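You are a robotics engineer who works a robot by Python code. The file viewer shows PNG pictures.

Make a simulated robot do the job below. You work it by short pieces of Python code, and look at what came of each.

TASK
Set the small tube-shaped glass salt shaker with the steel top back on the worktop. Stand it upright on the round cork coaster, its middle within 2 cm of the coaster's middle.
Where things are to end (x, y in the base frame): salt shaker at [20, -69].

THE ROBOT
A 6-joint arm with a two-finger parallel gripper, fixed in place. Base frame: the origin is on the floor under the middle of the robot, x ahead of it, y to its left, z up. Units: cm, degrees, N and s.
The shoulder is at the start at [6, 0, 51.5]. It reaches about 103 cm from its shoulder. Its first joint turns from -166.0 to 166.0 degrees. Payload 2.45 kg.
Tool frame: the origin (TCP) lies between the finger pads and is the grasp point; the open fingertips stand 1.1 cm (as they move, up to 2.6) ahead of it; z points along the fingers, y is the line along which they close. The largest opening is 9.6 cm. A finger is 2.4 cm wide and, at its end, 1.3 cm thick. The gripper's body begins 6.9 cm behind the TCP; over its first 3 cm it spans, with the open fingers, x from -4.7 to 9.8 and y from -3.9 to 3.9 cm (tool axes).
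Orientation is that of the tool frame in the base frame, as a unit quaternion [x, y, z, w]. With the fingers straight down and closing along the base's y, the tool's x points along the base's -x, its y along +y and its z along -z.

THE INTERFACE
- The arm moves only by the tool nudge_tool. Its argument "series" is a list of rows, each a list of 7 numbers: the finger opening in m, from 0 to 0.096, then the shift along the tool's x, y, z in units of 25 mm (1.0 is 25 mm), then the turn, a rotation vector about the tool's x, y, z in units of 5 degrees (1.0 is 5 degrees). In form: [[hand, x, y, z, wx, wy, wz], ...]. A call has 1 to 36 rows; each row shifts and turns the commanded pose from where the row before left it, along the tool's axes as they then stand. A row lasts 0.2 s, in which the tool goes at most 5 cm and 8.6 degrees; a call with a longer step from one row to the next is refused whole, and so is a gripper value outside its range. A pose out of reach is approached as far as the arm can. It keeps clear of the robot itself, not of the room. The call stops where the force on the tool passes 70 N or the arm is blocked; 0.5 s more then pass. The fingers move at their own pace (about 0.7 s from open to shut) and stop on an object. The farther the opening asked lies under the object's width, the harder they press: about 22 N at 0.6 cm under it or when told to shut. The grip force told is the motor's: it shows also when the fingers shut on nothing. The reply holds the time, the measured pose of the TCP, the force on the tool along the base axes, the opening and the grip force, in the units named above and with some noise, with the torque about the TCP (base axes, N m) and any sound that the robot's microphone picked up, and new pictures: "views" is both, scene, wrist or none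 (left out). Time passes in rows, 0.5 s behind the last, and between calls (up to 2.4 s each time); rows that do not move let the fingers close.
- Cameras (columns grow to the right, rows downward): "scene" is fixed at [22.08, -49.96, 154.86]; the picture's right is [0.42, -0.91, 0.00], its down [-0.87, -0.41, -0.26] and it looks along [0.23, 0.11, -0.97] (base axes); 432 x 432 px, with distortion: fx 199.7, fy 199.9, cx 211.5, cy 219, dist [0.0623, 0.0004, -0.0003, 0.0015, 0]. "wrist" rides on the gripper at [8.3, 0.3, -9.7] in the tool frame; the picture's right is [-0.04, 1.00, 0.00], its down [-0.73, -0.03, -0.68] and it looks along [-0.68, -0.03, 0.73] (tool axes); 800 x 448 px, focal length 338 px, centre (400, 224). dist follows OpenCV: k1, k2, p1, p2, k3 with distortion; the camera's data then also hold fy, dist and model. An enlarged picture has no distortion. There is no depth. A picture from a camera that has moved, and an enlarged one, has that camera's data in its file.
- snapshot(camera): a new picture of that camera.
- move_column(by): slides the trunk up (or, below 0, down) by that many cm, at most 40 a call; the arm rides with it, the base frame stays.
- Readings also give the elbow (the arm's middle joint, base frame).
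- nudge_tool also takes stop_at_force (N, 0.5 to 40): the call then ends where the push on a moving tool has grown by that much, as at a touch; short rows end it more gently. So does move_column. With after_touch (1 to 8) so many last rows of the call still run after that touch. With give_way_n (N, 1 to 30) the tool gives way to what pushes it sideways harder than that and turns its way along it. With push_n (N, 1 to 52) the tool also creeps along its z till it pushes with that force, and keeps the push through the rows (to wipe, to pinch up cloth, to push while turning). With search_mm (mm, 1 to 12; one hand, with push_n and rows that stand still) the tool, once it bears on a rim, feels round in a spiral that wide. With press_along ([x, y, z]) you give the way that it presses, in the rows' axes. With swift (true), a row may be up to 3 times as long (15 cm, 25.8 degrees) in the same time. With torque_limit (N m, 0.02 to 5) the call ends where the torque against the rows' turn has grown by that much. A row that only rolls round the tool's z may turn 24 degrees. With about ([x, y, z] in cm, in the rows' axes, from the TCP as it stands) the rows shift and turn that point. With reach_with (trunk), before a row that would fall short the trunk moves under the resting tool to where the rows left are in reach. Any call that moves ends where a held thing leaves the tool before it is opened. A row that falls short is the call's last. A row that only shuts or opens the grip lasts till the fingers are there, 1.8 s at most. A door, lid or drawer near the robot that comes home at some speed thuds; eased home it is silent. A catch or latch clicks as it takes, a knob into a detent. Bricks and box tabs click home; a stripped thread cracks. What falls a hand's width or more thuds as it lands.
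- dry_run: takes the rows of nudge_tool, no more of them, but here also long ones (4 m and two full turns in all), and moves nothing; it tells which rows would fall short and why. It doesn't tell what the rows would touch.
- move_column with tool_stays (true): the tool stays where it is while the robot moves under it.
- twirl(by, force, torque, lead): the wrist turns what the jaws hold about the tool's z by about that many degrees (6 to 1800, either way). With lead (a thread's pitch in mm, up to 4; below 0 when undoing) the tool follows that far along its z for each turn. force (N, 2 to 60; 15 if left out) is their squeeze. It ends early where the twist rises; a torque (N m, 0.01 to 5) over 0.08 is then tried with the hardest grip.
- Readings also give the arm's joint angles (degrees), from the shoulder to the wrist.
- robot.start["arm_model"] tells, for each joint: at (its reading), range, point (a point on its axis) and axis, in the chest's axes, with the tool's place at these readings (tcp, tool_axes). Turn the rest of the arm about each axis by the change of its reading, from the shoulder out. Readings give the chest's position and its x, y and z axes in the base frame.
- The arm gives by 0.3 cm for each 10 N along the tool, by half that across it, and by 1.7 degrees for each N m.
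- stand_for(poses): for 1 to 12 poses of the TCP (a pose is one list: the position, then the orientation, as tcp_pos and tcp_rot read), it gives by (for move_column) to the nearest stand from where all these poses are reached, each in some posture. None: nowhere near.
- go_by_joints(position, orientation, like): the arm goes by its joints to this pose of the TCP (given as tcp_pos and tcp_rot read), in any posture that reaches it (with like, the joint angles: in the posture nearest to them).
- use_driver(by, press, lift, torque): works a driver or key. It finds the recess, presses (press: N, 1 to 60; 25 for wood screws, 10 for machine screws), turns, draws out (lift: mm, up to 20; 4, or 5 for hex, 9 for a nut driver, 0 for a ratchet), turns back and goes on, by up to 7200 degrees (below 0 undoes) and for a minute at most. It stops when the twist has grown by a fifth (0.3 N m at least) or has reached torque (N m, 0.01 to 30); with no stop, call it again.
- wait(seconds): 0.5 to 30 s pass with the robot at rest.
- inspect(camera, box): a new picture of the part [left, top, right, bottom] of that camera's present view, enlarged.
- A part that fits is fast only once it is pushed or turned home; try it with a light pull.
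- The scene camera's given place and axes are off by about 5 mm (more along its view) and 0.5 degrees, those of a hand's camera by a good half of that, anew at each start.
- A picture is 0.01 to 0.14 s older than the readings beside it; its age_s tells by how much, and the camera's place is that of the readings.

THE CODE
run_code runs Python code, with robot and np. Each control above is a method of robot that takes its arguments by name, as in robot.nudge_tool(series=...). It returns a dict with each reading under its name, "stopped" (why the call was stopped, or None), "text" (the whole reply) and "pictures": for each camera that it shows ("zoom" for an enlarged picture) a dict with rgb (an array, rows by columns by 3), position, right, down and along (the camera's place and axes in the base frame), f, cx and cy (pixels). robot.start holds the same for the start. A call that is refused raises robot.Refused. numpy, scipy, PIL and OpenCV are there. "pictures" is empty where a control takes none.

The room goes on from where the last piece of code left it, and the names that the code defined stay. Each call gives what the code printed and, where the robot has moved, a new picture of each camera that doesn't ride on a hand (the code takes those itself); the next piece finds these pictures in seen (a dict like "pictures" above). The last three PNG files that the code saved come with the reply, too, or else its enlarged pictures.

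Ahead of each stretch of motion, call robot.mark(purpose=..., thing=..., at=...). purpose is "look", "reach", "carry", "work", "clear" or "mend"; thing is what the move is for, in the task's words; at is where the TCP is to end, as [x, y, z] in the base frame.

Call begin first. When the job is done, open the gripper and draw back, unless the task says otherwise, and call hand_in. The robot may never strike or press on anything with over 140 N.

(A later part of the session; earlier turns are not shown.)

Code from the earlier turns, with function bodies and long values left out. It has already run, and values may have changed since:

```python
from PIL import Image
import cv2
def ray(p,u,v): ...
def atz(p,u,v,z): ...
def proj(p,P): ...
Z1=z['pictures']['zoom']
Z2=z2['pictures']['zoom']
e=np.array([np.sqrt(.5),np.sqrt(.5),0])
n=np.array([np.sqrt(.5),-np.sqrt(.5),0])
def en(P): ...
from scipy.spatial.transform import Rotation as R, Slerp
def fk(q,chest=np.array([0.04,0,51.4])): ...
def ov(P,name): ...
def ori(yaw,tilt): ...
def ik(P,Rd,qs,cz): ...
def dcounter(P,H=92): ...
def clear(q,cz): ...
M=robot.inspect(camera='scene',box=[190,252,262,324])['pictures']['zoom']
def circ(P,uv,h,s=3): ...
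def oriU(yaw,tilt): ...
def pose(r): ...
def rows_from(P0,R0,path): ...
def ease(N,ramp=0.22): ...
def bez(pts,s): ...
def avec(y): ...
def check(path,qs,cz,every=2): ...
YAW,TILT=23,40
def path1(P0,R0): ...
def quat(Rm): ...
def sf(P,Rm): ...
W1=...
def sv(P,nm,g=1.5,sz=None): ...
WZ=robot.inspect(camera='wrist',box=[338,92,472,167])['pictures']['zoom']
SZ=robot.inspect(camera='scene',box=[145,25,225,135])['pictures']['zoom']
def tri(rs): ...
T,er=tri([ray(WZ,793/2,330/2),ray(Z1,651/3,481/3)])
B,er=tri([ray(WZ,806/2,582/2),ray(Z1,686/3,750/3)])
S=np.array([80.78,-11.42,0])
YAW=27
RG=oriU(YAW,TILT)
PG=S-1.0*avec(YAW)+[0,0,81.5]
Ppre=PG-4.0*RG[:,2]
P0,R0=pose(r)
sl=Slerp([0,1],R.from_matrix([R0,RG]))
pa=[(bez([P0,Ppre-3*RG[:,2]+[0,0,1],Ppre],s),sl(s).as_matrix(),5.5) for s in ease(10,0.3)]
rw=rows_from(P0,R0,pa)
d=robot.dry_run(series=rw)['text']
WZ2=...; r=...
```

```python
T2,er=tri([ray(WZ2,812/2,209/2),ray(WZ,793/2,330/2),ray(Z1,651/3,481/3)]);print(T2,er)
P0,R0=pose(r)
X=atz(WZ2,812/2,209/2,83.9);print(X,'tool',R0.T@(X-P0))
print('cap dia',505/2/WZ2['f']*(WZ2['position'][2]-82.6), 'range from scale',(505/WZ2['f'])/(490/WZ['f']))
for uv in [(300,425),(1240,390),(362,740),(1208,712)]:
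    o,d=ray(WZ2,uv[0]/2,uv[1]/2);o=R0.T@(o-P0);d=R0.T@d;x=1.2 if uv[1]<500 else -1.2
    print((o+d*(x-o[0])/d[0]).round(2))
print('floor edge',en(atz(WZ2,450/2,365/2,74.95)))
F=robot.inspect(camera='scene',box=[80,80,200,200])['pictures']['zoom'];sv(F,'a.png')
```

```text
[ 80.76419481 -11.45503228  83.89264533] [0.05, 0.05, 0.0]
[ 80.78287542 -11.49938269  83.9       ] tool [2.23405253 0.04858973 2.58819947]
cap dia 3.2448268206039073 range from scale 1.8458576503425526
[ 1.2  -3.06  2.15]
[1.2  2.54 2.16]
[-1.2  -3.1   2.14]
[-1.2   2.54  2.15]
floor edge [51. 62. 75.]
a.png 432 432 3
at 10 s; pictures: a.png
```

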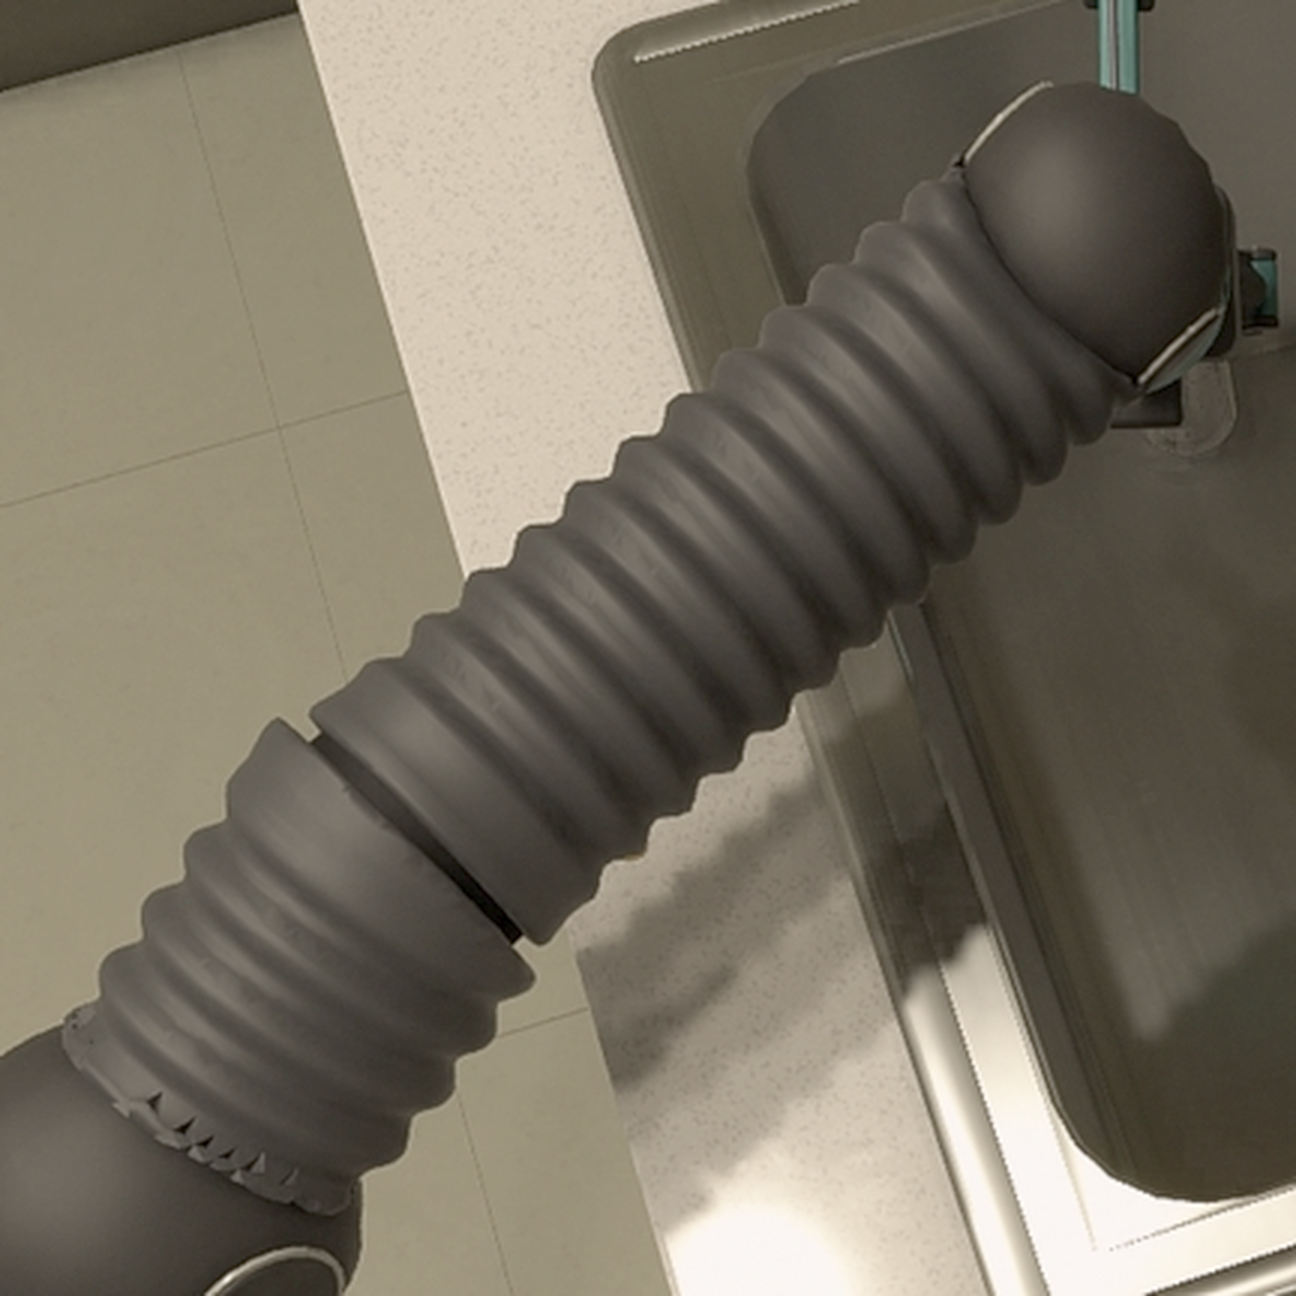

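```python
S=np.array([80.78,-11.48,0])+0.27*RG[:,1]
PG=S-1.0*avec(YAW)+[0,0,81.5]
P0,R0=pose(r)
pa=[(P0+(PG-P0)*s,R0,5.5) for s in ease(8,0.2)]
robot.mark(purpose='reach',thing='salt shaker',at=[float(x) for x in PG.round(1)])
r=robot.nudge_tool(series=rows_from(P0,R0,pa),stop_at_force=6,views='wrist');print(r['text'],PG)
sv(r['pictures']['wrist'],'a.png',1.3)
if r['stopped'] is None and np.linalg.norm(np.array(r['tcp_pos'])-PG)<0.4:
    r=robot.nudge_tool(series=[[0.027,0,0,0,0,0,0]],views='both');print(r['text'])
    W3=r['pictures']['wrist'];sv(W3,'b.png',1.3)
```

```text
t: 11.7
tcp_pos: [80.1, -12.21, 81.64]
tcp_rot: [0.914, 0.22, 0.332, -0.081]
ft_force: [-0.3, 0.9, -0.8]
torque: [0.0, 0.0, 0.04]
width: 5.48
grasp_force: 0.1
joint angles: [17.0, 32.7, 0.0, 56.6, 30.3, 63.2, 128.7]
elbow: [30.51, -7.77, 94.07]
joints allow a turn about the tool's z of: [40.0, -300.0]
trunk travel left (down, up): [-15.0, 0.0]
chest position: [-0.1, 0.04, 61.37]
chest axes: [[1.0, 0.0, -0.0001], [0.0, 1.0, 0.0], [0.0001, 0.0, 1.0]] [ 80.01157091 -12.17456226  81.5       ]
a.png 448 800 2
t: 12.4
tcp_pos: [80.11, -12.21, 81.63]
tcp_rot: [0.914, 0.22, 0.332, -0.081]
ft_force: [0.3, 0.2, 0.6]
mean force: [0.01, -0.03, 0.3]
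torque: [-0.02, 0.0, 0.02]
width: 3.59
grasp_force: 18.5
joint angles: [17.0, 32.7, 0.0, 56.6, 30.3, 63.2, 128.7]
elbow: [30.51, -7.77, 94.07]
joints allow a turn about the tool's z of: [40.0, -300.0]
trunk travel left (down, up): [-15.0, 0.0]
chest position: [-0.1, 0.04, 61.37]
chest axes: [[1.0, 0.0, -0.0001], [0.0, 1.0, 0.0], [0.0001, 0.0, 1.0]]
b.png 448 800 2
at 12 s; pictures: scene, a.png, b.png
```

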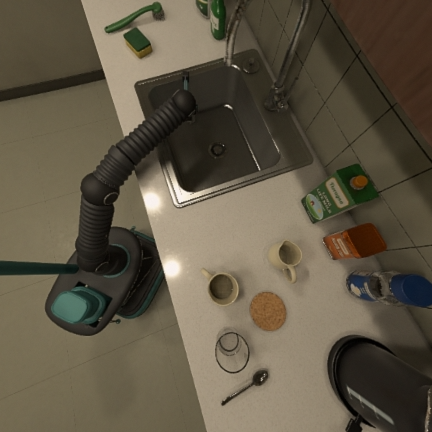

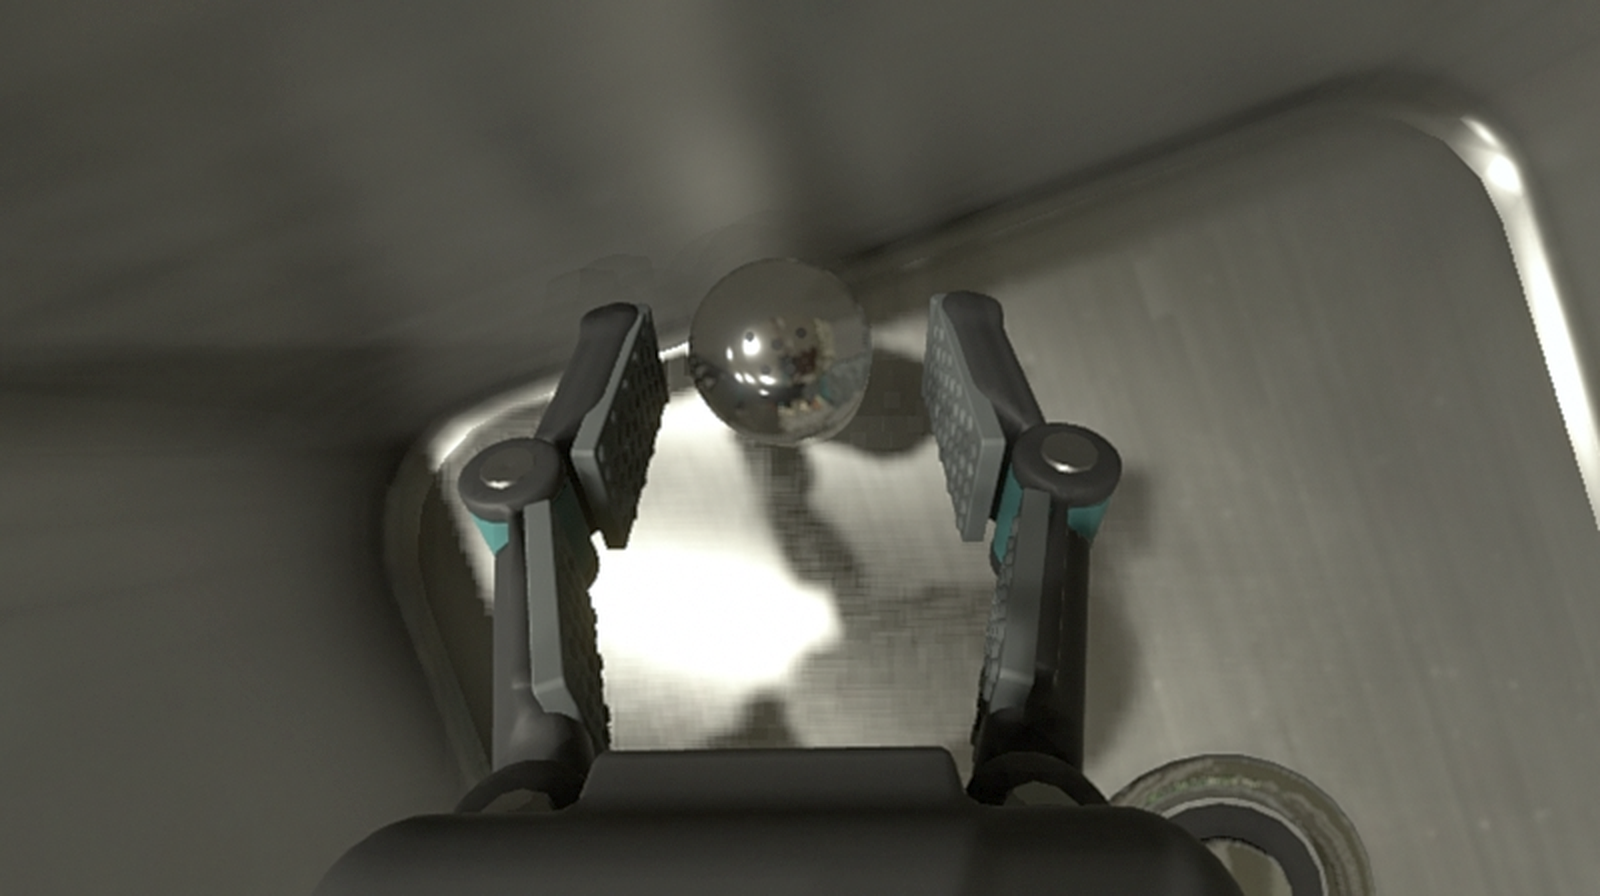

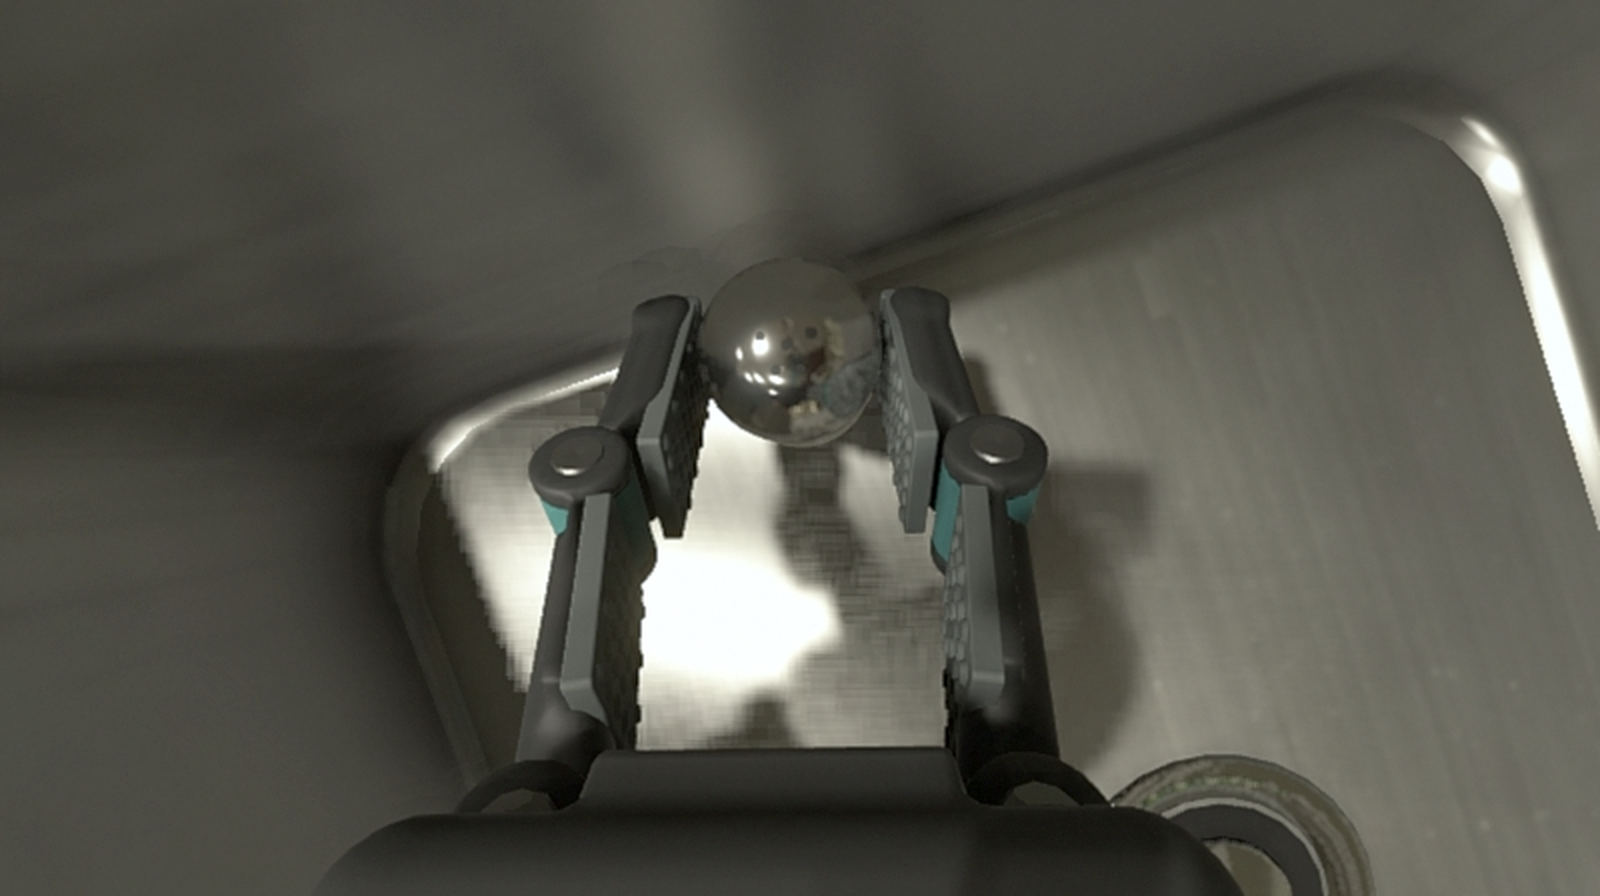

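```python
from scipy.interpolate import PchipInterpolator, CubicSpline
P0,R0=pose(r);PGm,RGm=P0.copy(),R0.copy()
base_t=R0.T@(np.array([80.78,-11.48,74.95])+0.13*R0[:,1]-P0);base_t[1]=0;up_t=R0.T@[0,0,1];print(base_t,up_t)
YP=-67;RP=oriU(YP,TILT)
C=np.array([19.8,-69.0,92.0]);PP=C-RP@base_t;print('place',PP,en(PP))
def spl(wp,N,ramp=0.15):
    wp=np.array(wp,float);d=np.r_[0,np.cumsum(np.linalg.norm(np.diff(wp[:,:3],axis=0),axis=1))]
    f=CubicSpline(d,wp,bc_type='natural');return f,d[-1]
def mk(wp,ss,wd):
    f,L=spl(wp,0);out=[]
    for s in ss:
        v=f(s*L);out.append((e*v[0]+n*v[1]+[0,0,v[2]],oriU(v[3],v[4]),wd))
    return out
E0=[P0@e,P0@n,P0[2],27,40]
wp=[E0,[46.5,64.6,86,26,40],[41.5,62.3,96,19,40],[33,59,102.3,7,40],[18,57.5,104.8,-12,40],[0,58.8,105.3,-32,40],[-14,60.6,105.2,-47,40],[-25,61.4,104.3,-58,40.5],[-32,61.6,102.6,-64,41],[PP@e,PP@n,100.7,YP,40]]
N=36;t=(np.arange(N)+.5)/N;v=np.minimum(1,np.minimum(t/0.2,(1-t)/0.3));ss=np.cumsum(v)/v.sum()
pa=mk(wp,ss,2.7)
obs=dict(mug=(-24.4,52.4,4.2,102),glass=(-37.8,49.4,4.1,101.5),jug=(-22,72,4.8,103),jh=(-28.5,70.8,1.5,101))
hp=[[x,y,zz] for x in(-1.2,1.2) for y in(-4,4) for zz in(2.4,0)]+[[x,y,-2.5] for x in(-1.6,1.6) for y in(-5,5)]+[[x,y,zz] for x in(-4.7,) for y in(-3.9,0,3.9) for zz in(-6.9,-9,-12)]
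hp=np.array(hp)
def dobs(P,Rn,held=True):
    out={}
    X=P+hp@Rn.T
    for k,(E,Nn,rr,h) in obs.items():
        dh=np.hypot(X@e-E,X@n-Nn)-rr;dz=X[:,2]-h
        d=np.where((dh>0)&(dz>0),np.hypot(dh,dz),np.maximum(dh,dz)).min()
        if held:
            b=P+Rn@base_t;dh=np.hypot(b@e-E,b@n-Nn)-rr-2.2;dz=b[2]-h
            d=min(d,np.hypot(dh,dz) if dh>0 and dz>0 else max(dh,dz))
        out[k]=round(float(d),1)
    return out
qs=r['joint angles']
for i,(P,Rn,wd) in enumerate(pa+[(PP,RP,2.7)]):
    qs,er=ik(P,Rn,qs,61.37)
    print(i,en(P),qs.round(0),round(er,2),clear(qs,61.37)[[0,1]],'base',round(dcounter(P+Rn@base_t),1),dobs(P,Rn) if i>20 else '')
rw=rows_from(P0,R0,pa);a_=np.array(rw);print(np.linalg.norm(a_[:,1:4],axis=1).max()*2.5,np.linalg.norm(a_[:,4:],axis=1).max()*5)
print(robot.dry_run(series=rw)['text'])
```

```text
[-3.57791412  0.          5.71778101] [ 0.6421629  -0.00198685 -0.76656563]
place [ 19.43487053 -68.13980887  98.67991324] [-34.4  61.9  98.7]
0 [47.9 65.2 81.9] [ 17.  33.   0.  57.  30.  63. 129.] 0.0 [2.  5.6] base 0.7 
1 [47.7 65.1 82.6] [ 17.  32.   0.  56.  30.  64. 129.] 0.0 [2.3 5.7] base 1.4 
2 [47.3 65.  83.7] [ 17.  32.   0.  55.  29.  65. 130.] 0.0 [2.8 5.9] base 2.5 
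3 [46.7 64.7 85.3] [ 18.  31.   0.  53.  29.  67. 131.] 0.0 [3.4 6.2] base 4.1 
4 [46.  64.4 87.4] [ 18.  31.   0.  51.  28.  69. 133.] 0.0 [4.3 6.5] base 6.2 
5 [45.  63.9 89.9] [ 18.  30.   0.  49.  27.  72. 136.] 0.0 [5.3 6.9] base 7.3 
6 [43.6 63.3 92.8] [ 19.  29.   0.  46.  26.  74. 139.] 0.0 [6.6 7.5] base 8.7 
7 [41.8 62.4 95.7] [ 20.  27.   0.  45.  25.  77. 142.] 0.0 [8.3 8.6] base 10.6 
8 [39.5 61.4 98.2] [ 21.  24.   0.  45.  23.  78. 145.] 0.0 [10.2 10.3] base 11.3 
9 [ 36.8  60.2 100.3] [ 22.  21.   0.  47.  22.  79. 148.] 0.0 [12.3 12.4] base 10.4 
10 [ 33.8  59.2 102. ] [ 24.  17.   0.  49.  20.  79. 151.] 0.0 [14.2 14.6] base 9.8 
11 [ 30.5  58.4 103.2] [ 26.  14.   0.  52.  19.  79. 153.] 0.0 [15.9 16.7] base 9.7 
12 [ 27.1  57.9 103.9] [ 28.  11.   0.  54.  18.  78. 154.] 0.0 [17.2 18.5] base 9.6 
13 [ 23.5  57.6 104.4] [ 32.   9.   0.  57.  17.  78. 156.] 0.0 [18.2 20.1] base 9.7 
14 [ 19.9  57.5 104.7] [ 35.   7.   0.  59.  16.  78. 157.] 0.0 [18.9 21.3] base 9.8 
15 [ 16.3  57.5 104.9] [ 38.   5.   0.  60.  16.  77. 157.] 0.0 [19.4 22.2] base 10.0 
16 [ 12.8  57.7 105. ] [ 42.   5.   0.  61.  16.  77. 158.] 0.0 [19.7 22.7] base 8.9 
17 [  9.2  57.9 105.1] [ 46.   4.   0.  61.  15.  77. 158.] 0.0 [19.8 22.9] base 7.0 
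18 [  5.7  58.2 105.2] [ 50.   5.   0.  61.  15.  78. 158.] 0.0 [19.8 22.8] base 6.5 
19 [  2.2  58.5 105.3] [ 53.   5.   0.  60.  15.  78. 158.] 0.0 [19.7 22.4] base 6.6 
20 [ -1.4  59.  105.3] [ 57.   6.   0.  58.  15.  78. 159.] 0.0 [19.4 21.7] base 6.6 
21 [ -4.9  59.4 105.4] [ 60.   8.   0.  56.  15.  78. 159.] 0.0 [19.  20.7] base 6.7 {'mug': 11.6, 'glass': 24.8, 'jug': 11.8, 'jh': 20.4}
22 [ -8.4  59.9 105.4] [ 63.  10.   0.  54.  14.  79. 160.] 0.0 [18.5 19.6] base 6.7 {'mug': 8.8, 'glass': 21.9, 'jug': 8.8, 'jh': 17.0}
23 [-11.9  60.4 105.3] [ 66.  12.   0.  51.  14.  79. 161.] 0.0 [17.8 18.3] base 6.6 {'mug': 6.4, 'glass': 18.9, 'jug': 6.3, 'jh': 13.8}
24 [-15.4  60.8 105.1] [ 69.  14.   0.  48.  13.  80. 162.] 0.0 [17.  16.9] base 6.4 {'mug': 4.7, 'glass': 15.9, 'jug': 4.7, 'jh': 10.8}
25 [-18.8  61.1 104.9] [ 72.  17.   0.  45.  13.  80. 163.] 0.0 [16.1 15.5] base 6.2 {'mug': 3.9, 'glass': 13.2, 'jug': 3.4, 'jh': 8.4}
26 [-22.   61.3 104.6] [ 74.  19.   0.  42.  12.  81. 164.] 0.0 [15.1 14.2] base 5.9 {'mug': 3.7, 'glass': 10.7, 'jug': 2.8, 'jh': 7.0}
27 [-24.8  61.4 104.3] [ 76.  21.   0.  39.  12.  81. 164.] 0.0 [14.2 13.1] base 5.7 {'mug': 3.6, 'glass': 8.7, 'jug': 2.5, 'jh': 5.4}
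28 [-27.3  61.4 104. ] [ 78.  23.   0.  36.  12.  81. 164.] 0.0 [13.3 12.1] base 5.4 {'mug': 4.1, 'glass': 7.0, 'jug': 2.6, 'jh': 4.7}
29 [-29.4  61.5 103.6] [ 79.  25.   0.  34.  12.  81. 165.] 0.0 [12.6 11.3] base 5.0 {'mug': 3.7, 'glass': 5.5, 'jug': 3.4, 'jh': 4.7}
30 [-31.1  61.5 103. ] [ 80.  27.   0.  33.  11.  81. 165.] 0.0 [11.9 10.6] base 4.4 {'mug': 3.2, 'glass': 4.3, 'jug': 4.4, 'jh': 4.3}
31 [-32.4  61.6 102.4] [ 81.  28.   0.  32.  11.  81. 165.] 0.0 [11.3 10.2] base 3.7 {'mug': 2.5, 'glass': 3.3, 'jug': 5.2, 'jh': 4.1}
32 [-33.3  61.8 101.7] [ 81.  28.   0.  32.  10.  80. 166.] 0.0 [10.8  9.9] base 3.0 {'mug': 1.9, 'glass': 2.5, 'jug': 5.9, 'jh': 4.2}
33 [-33.9  61.8 101.1] [ 82.  29.   0.  32.  10.  80. 166.] 0.0 [10.5  9.6] base 2.5 {'mug': 1.4, 'glass': 2.0, 'jug': 6.3, 'jh': 4.3}
34 [-34.3  61.9 100.8] [ 82.  29.   0.  32.  10.  80. 167.] 0.0 [10.3  9.5] base 2.1 {'mug': 1.2, 'glass': 1.6, 'jug': 6.6, 'jh': 4.4}
35 [-34.4  61.9 100.7] [ 82.  29.   0.  32.  10.  80. 167.] 0.0 [10.2  9.4] base 2.0 {'mug': 1.2, 'glass': 1.5, 'jug': 6.7, 'jh': 4.5}
36 [-34.4  61.9  98.7] [ 82.  26.   0.  41.  10.  74. 166.] 0.0 [11.1 11.4] base 0.0 {'mug': 0.6, 'glass': 0.4, 'jug': 6.7, 'jh': 4.5}
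3.611049830201365 4.47988298600234
every row is in reach
at 12 s; pictures: scene
```

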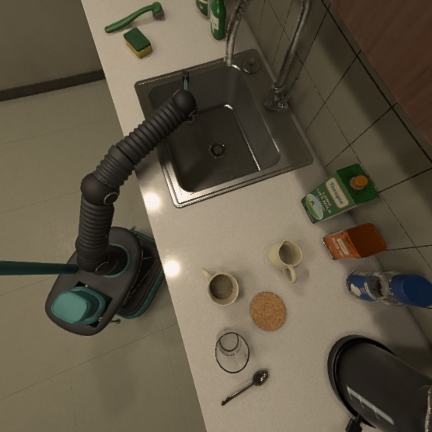

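```python
J=robot.inspect(camera='scene',box=[250,225,322,297])['pictures']['zoom']
im=np.array(Image.fromarray(J['rgb']).resize((1296,1296),Image.LANCZOS))
for h,col in((91.5,(255,0,0)),(96,(0,255,0)),(101,(0,0,255))):
    cv2.polylines(im,[np.array([proj(J,e*-22+n*72+[4.8*np.cos(a),4.8*np.sin(a),h])*3 for a in np.linspace(0,6.28,60)]).astype(np.int32)],True,col,1)
Image.fromarray(im).save('a.png')
```

```text
at 12 s; pictures: a.png
```

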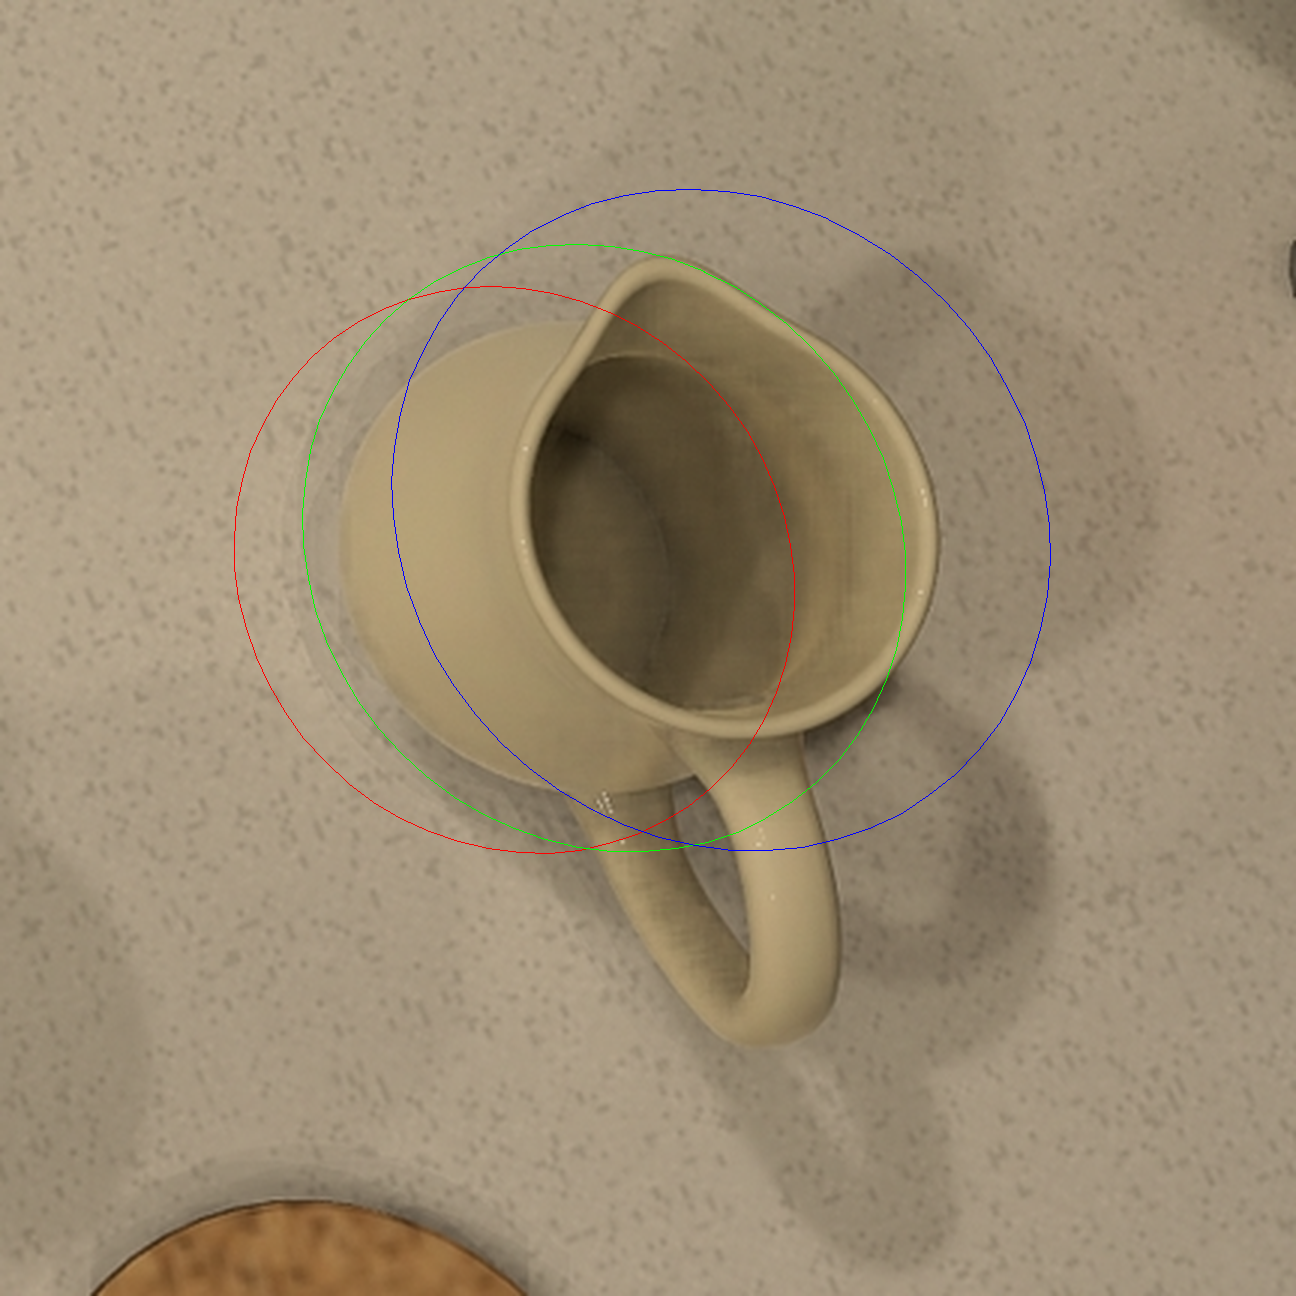

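```python
wp[-1][2]=101.2;wp[-2][2]=102.9
pa=mk(wp,ss,2.7);rw=rows_from(P0,R0,pa)
d=robot.dry_run(series=rw)['text'];print(d)
if d.startswith('every row'):
    robot.mark(purpose='carry',thing='salt shaker',at=[float(x) for x in PP.round(1)])
    r=robot.nudge_tool(series=rw,views='both');print(r['text'],pa[-1][0],quat(pa[-1][1]))
    W4=r['pictures']['wrist'];sv(W4,'a.png',1.2)
    S4=robot.inspect(camera='scene',box=[190,240,330,380])['pictures']['zoom'];sv(S4,'b.png',1.3)
```

```text
every row is in reach
t: 17.6
tcp_pos: [37.74, -46.11, 104.86]
tcp_rot: [0.888, -0.307, 0.326, 0.108]
ft_force: [0.3, -0.5, 0.0]
torque: [-0.02, 0.03, -0.03]
width: 2.68
grasp_force: 0.1
joint angles: [61.3, 7.5, 0.0, 57.8, 15.4, 77.5, 158.7]
elbow: [10.44, -8.18, 102.0]
joints allow a turn about the tool's z of: [10.0, -330.0]
trunk travel left (down, up): [-14.9, 0.1]
chest position: [-0.1, 0.04, 61.37]
chest axes: [[1.0, 0.0, -0.0001], [0.0, 1.0, 0.0], [0.0001, 0.0, 1.0]]
stopped in row 24: the held thing left the tool; the commanded pose is now the measured one [ 19.43487053 -68.13980887 101.2       ] [0.783596353574509, -0.5186511122365616, 0.28520574838065593, 0.18877356682316768]
a.png 448 800 2
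b.png 432 432 3
at 18 s; pictures: scene, a.png, b.png
```

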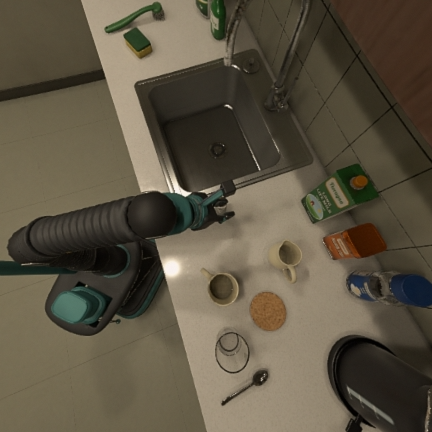

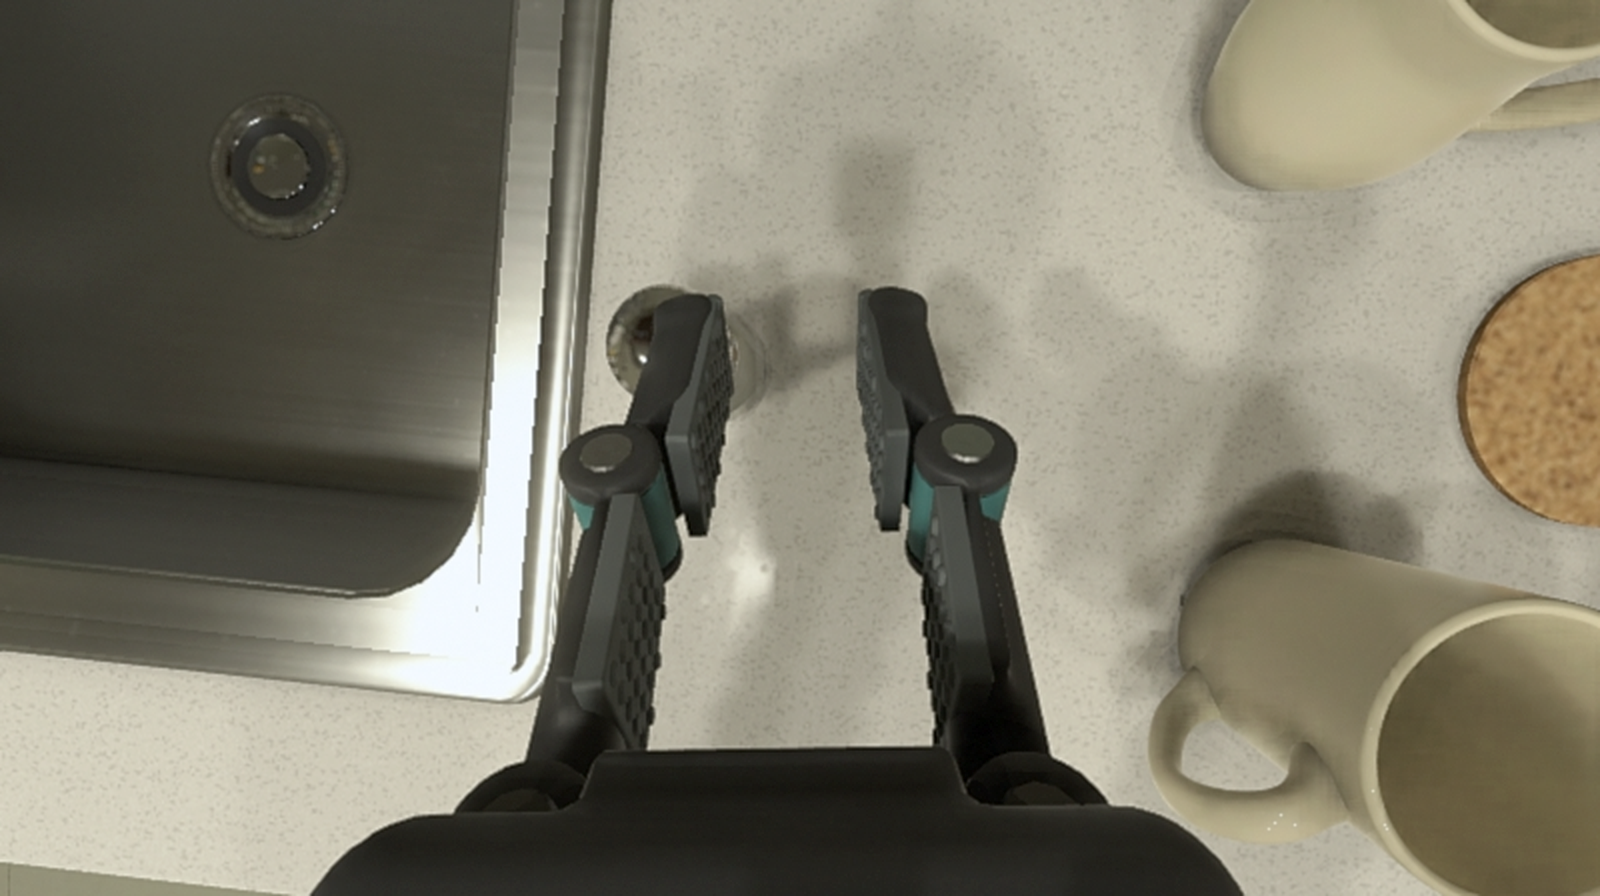

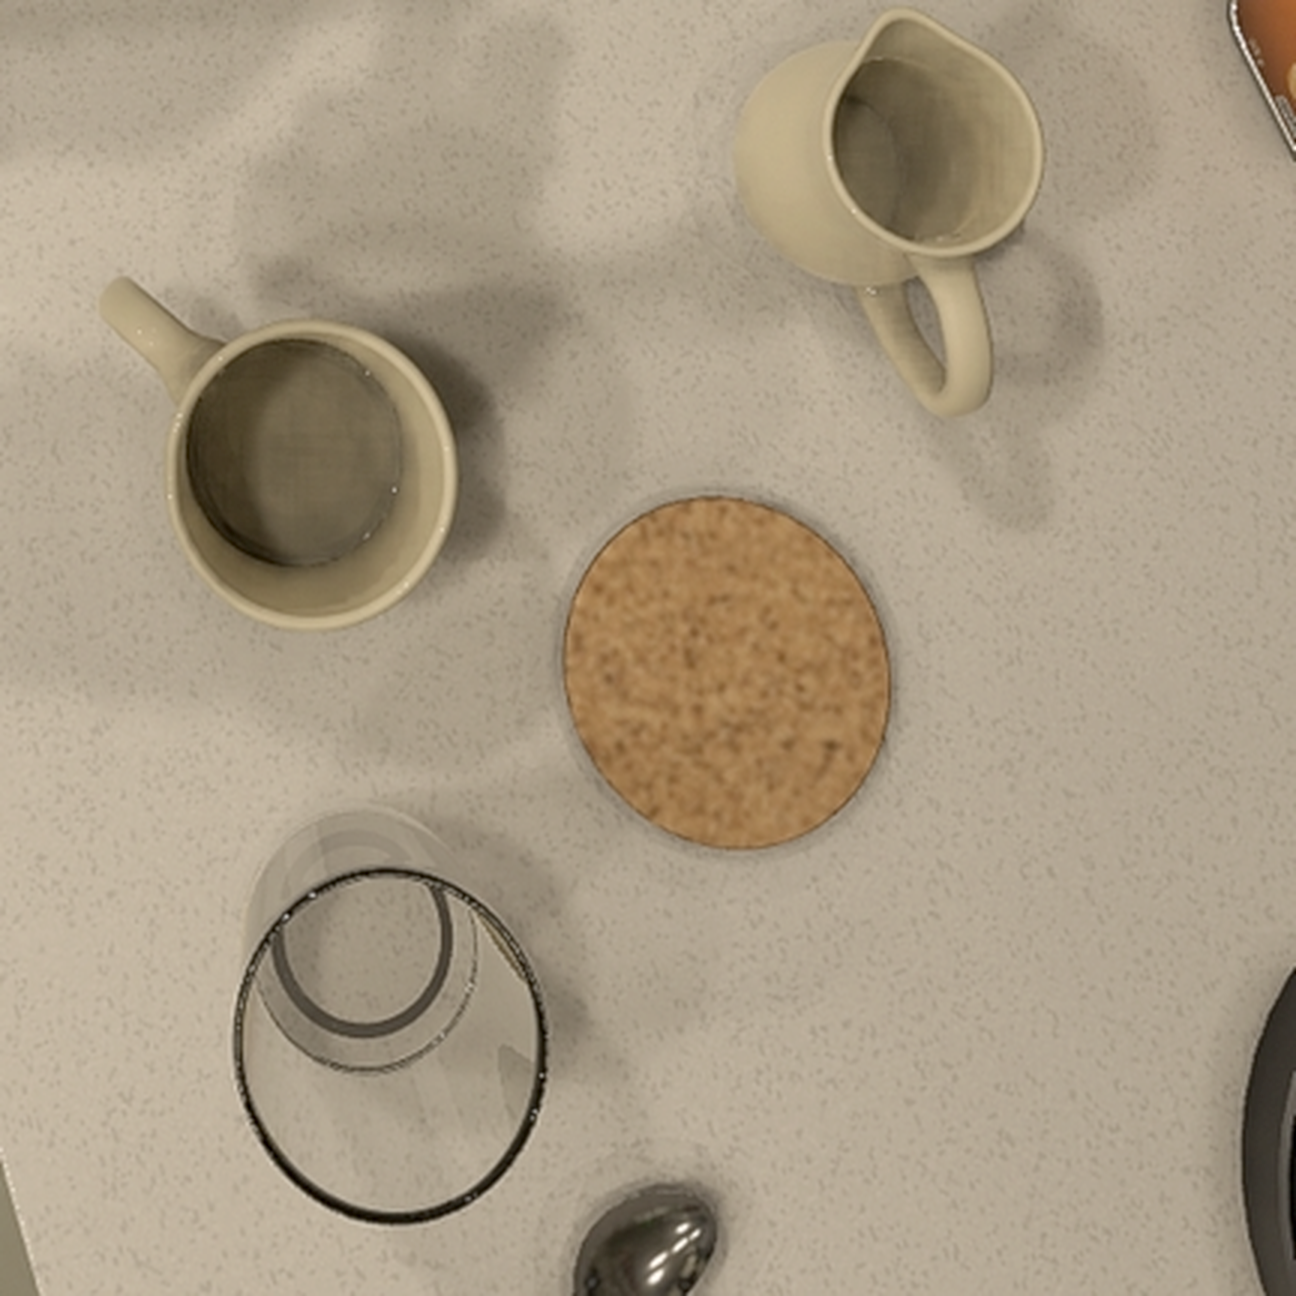

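```python
W5=robot.inspect(camera='wrist',box=[260,115,440,216])['pictures']['zoom'];sv(W5,'a.png',1.2)
S5=robot.inspect(camera='scene',box=[180,170,252,242])['pictures']['zoom'];sv(S5,'b.png',1.4)
print(r.keys())
```

```text
a.png 448 800 2
b.png 432 432 3
dict_keys(['stopped', 'text', 't', 'tcp_pos', 'tcp_rot', 'ft_force', 'torque', 'width', 'grasp_force', 'joint angles', 'elbow', "joints allow a turn about the tool's z of", 'trunk travel left (down, up)', 'chest position', 'chest axes', 'stopped in row 24', 'pictures'])
at 18 s; pictures: a.png, b.png
```

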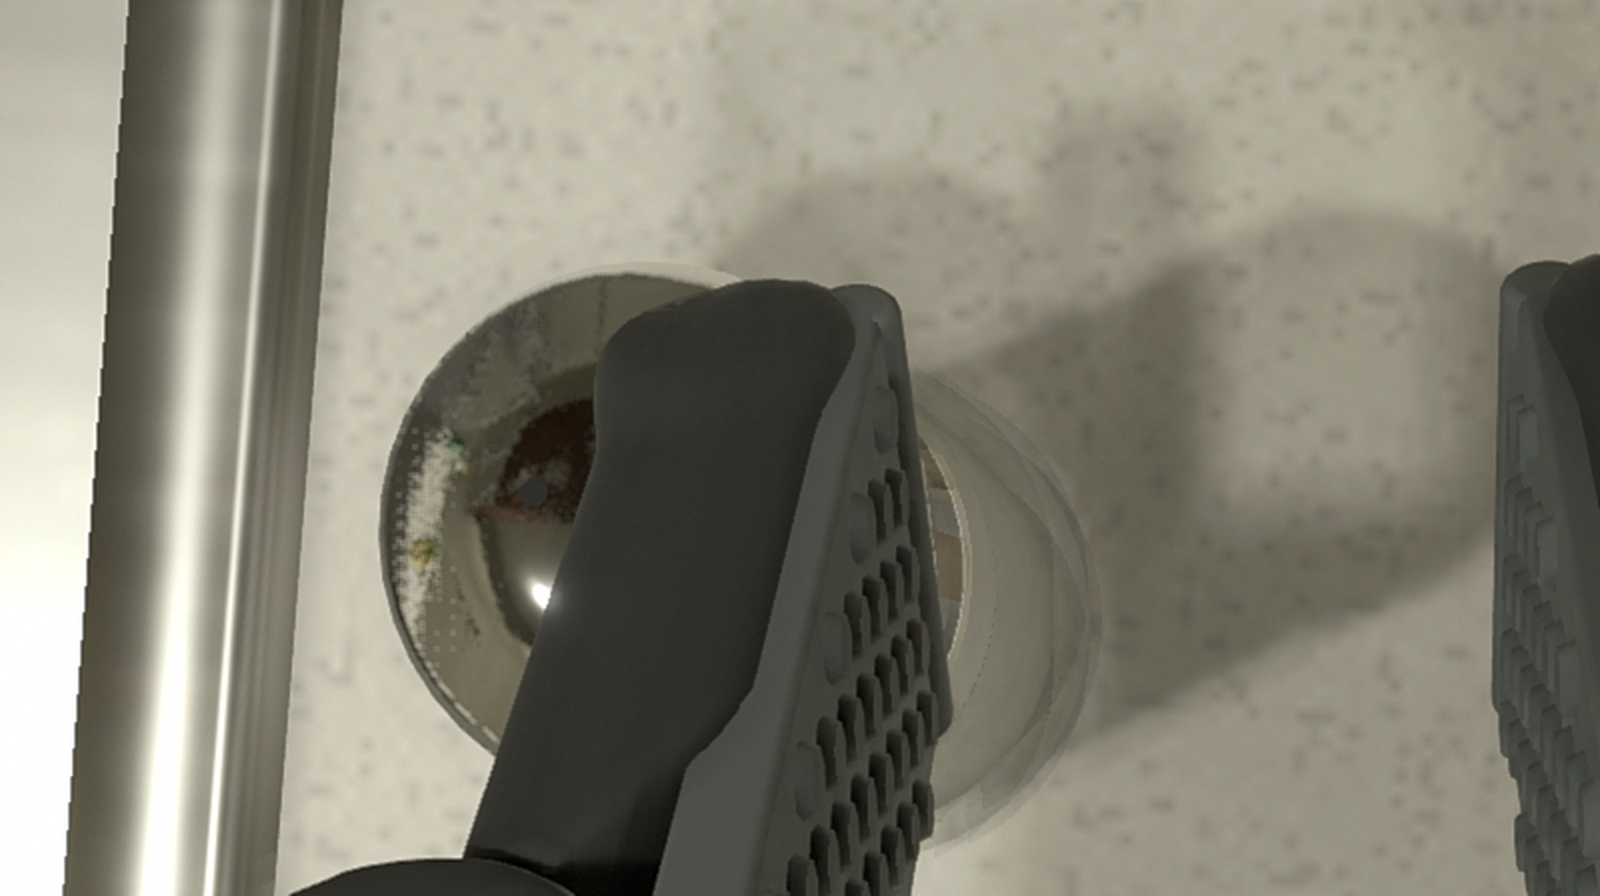

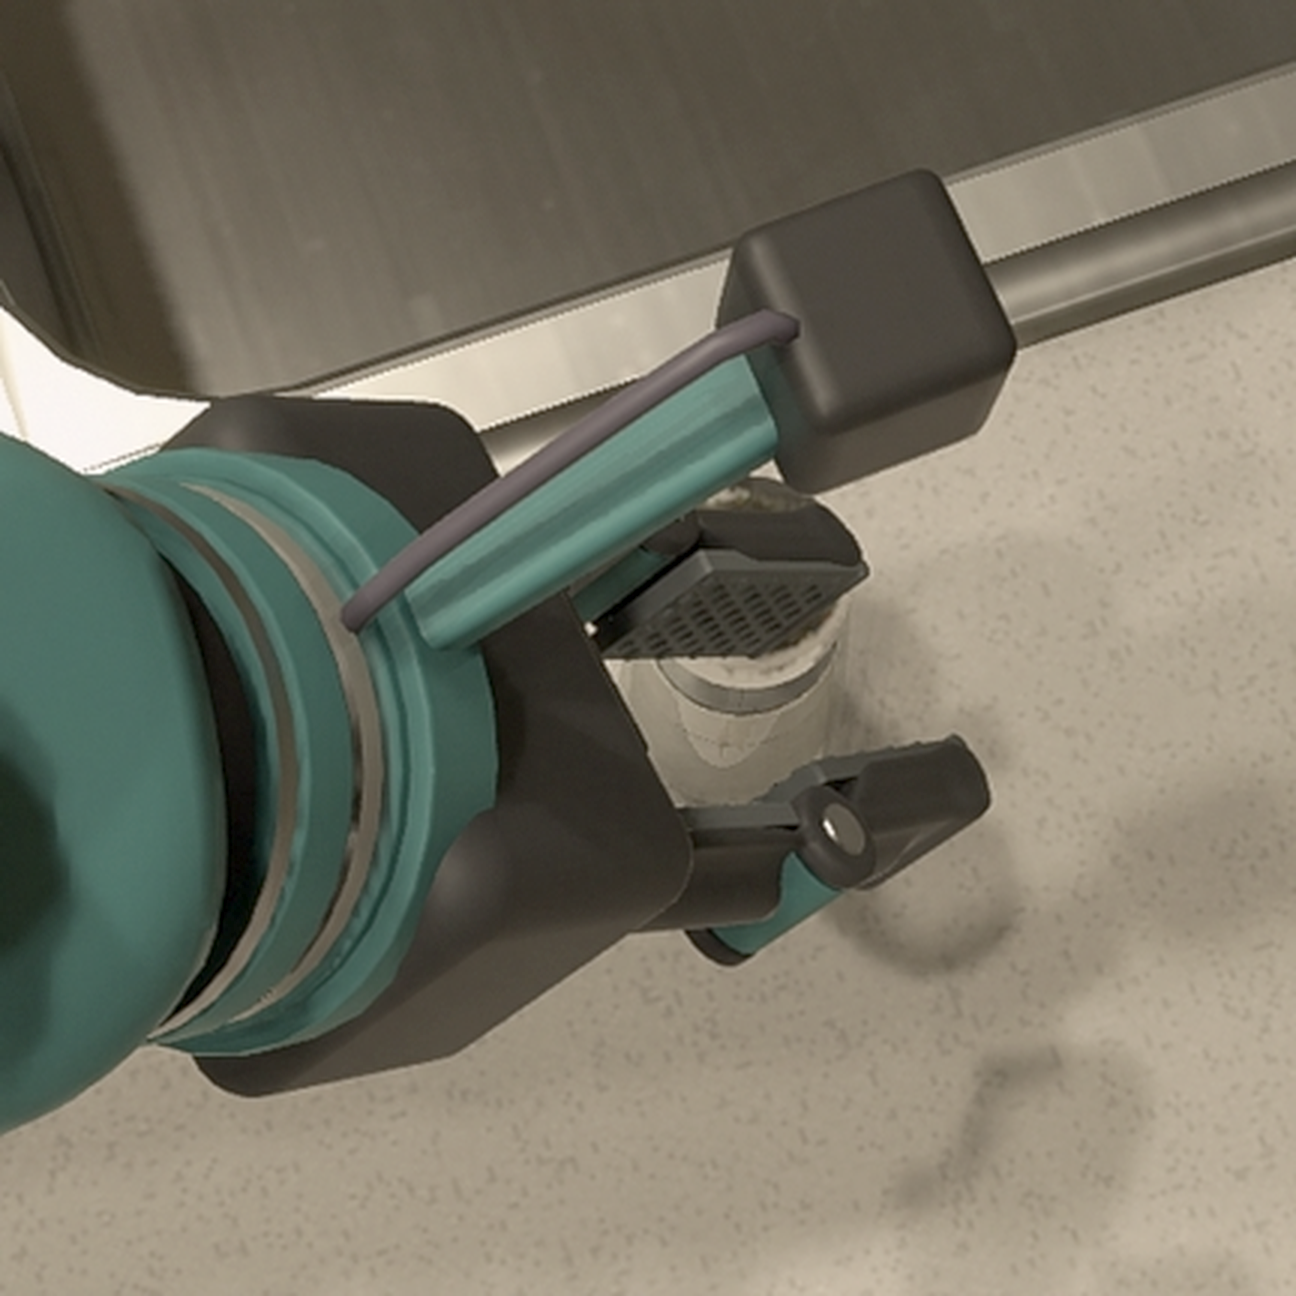

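```python
P0,R0=pose(r)
print('tcp',en(P0),'cam',W5['position'])
capuv=[(380,530),(400,435),(470,335),(620,273),(410,650),(490,750)]
baseuv=[(1102,620),(1075,720),(1000,810),(1085,520)]
for h in (98.6,99.2,99.8): print('cap',h,circ(W5,capuv,h,2))
for h in (91.4,91.8): print('base',h,circ(W5,baseuv,h,2))
muguv=[(1364,790),(1390,690),(1450,625),(1540,601),(1400,880)]
for h in (100,101,102,103): print('mug',h,circ(W4,muguv,h,2),circ(M,[(585,376),(316,670),(610,975),(877,680)],h))
for h in (91,91.5,92,92.5): print('coaster',h,circ(W4,[(1466,400),(1490,315),(1540,272),(1595,255),(1500,485),(1590,525)],h,2),circ(S4,[(720,497),(565,650),(740,849),(890,685)],h))
cc=circ(W5,capuv,99.2,2);S2=e*cc[0]+n*cc[1]
for Pz,k,nm in((W5,2,'a.png'),(S5,3,'b.png')):
    h_,w_=Pz['rgb'].shape[:2];im=np.array(Image.fromarray(Pz['rgb']).resize((w_*k,h_*k),Image.LANCZOS))
    for h,rr in((91.5,2.13),(97.5,1.8),(99.2,1.62)):
        cv2.polylines(im,[np.array([proj(Pz,S2+[rr*np.cos(a),rr*np.sin(a),h])*k for a in np.linspace(0,6.28,60)]).astype(np.int32)],True,(255,0,0),1)
    Image.fromarray(im).save(nm)
im=np.array(Image.fromarray(Z1['rgb'][120:300,140:320]).resize((1260,1260),Image.LANCZOS)).astype(float);im=np.clip(255*(im/200)**0.6,0,255).astype(np.uint8)
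for h,rr in((0,2.13),(2,2.0),(4,1.9),(6,1.78),(7.6,1.62)):
    cv2.polylines(im,[np.array([(proj(Z1,np.array([80.8,-11.42,74.95])+[rr*np.cos(a),rr*np.sin(a),h])-[140,120])*7 for a in np.linspace(0,6.28,60)]).astype(np.int32)],True,(255,0,0),1)
Image.fromarray(im).save('c.png')
```

```text
tcp [ -5.9  59.3 104.9] cam [ 37.47 -46.32 117.57]
cap 98.6 [-1.65 60.7   1.66]
cap 99.2 [-1.79 60.65  1.61]
cap 99.8 [-1.94 60.6   1.56]
base 91.4 [-1.83 60.78  2.16]
base 91.8 [-1.9  60.75  2.13]
mug 100 [-25.5   51.83   4.51] [-24.44  52.41   4.06]
mug 101 [-24.41  52.25   4.26] [-24.36  52.39   3.98]
mug 102 [-23.31  52.68   4.  ] [-24.27  52.36   3.91]
mug 103 [-22.21  53.1    3.74] [-24.18  52.33   3.83]
coaster 91 [-35.5   62.89   5.11] [-35.11  62.8    5.08]
coaster 91.5 [-34.95  62.82   5.01] [-34.99  62.71   5.04]
coaster 92 [-34.4   62.75   4.91] [-34.87  62.61   5.  ]
coaster 92.5 [-33.85  62.69   4.82] [-34.75  62.52   4.96]
at 18 s; pictures: a.png, b.png, c.png
```

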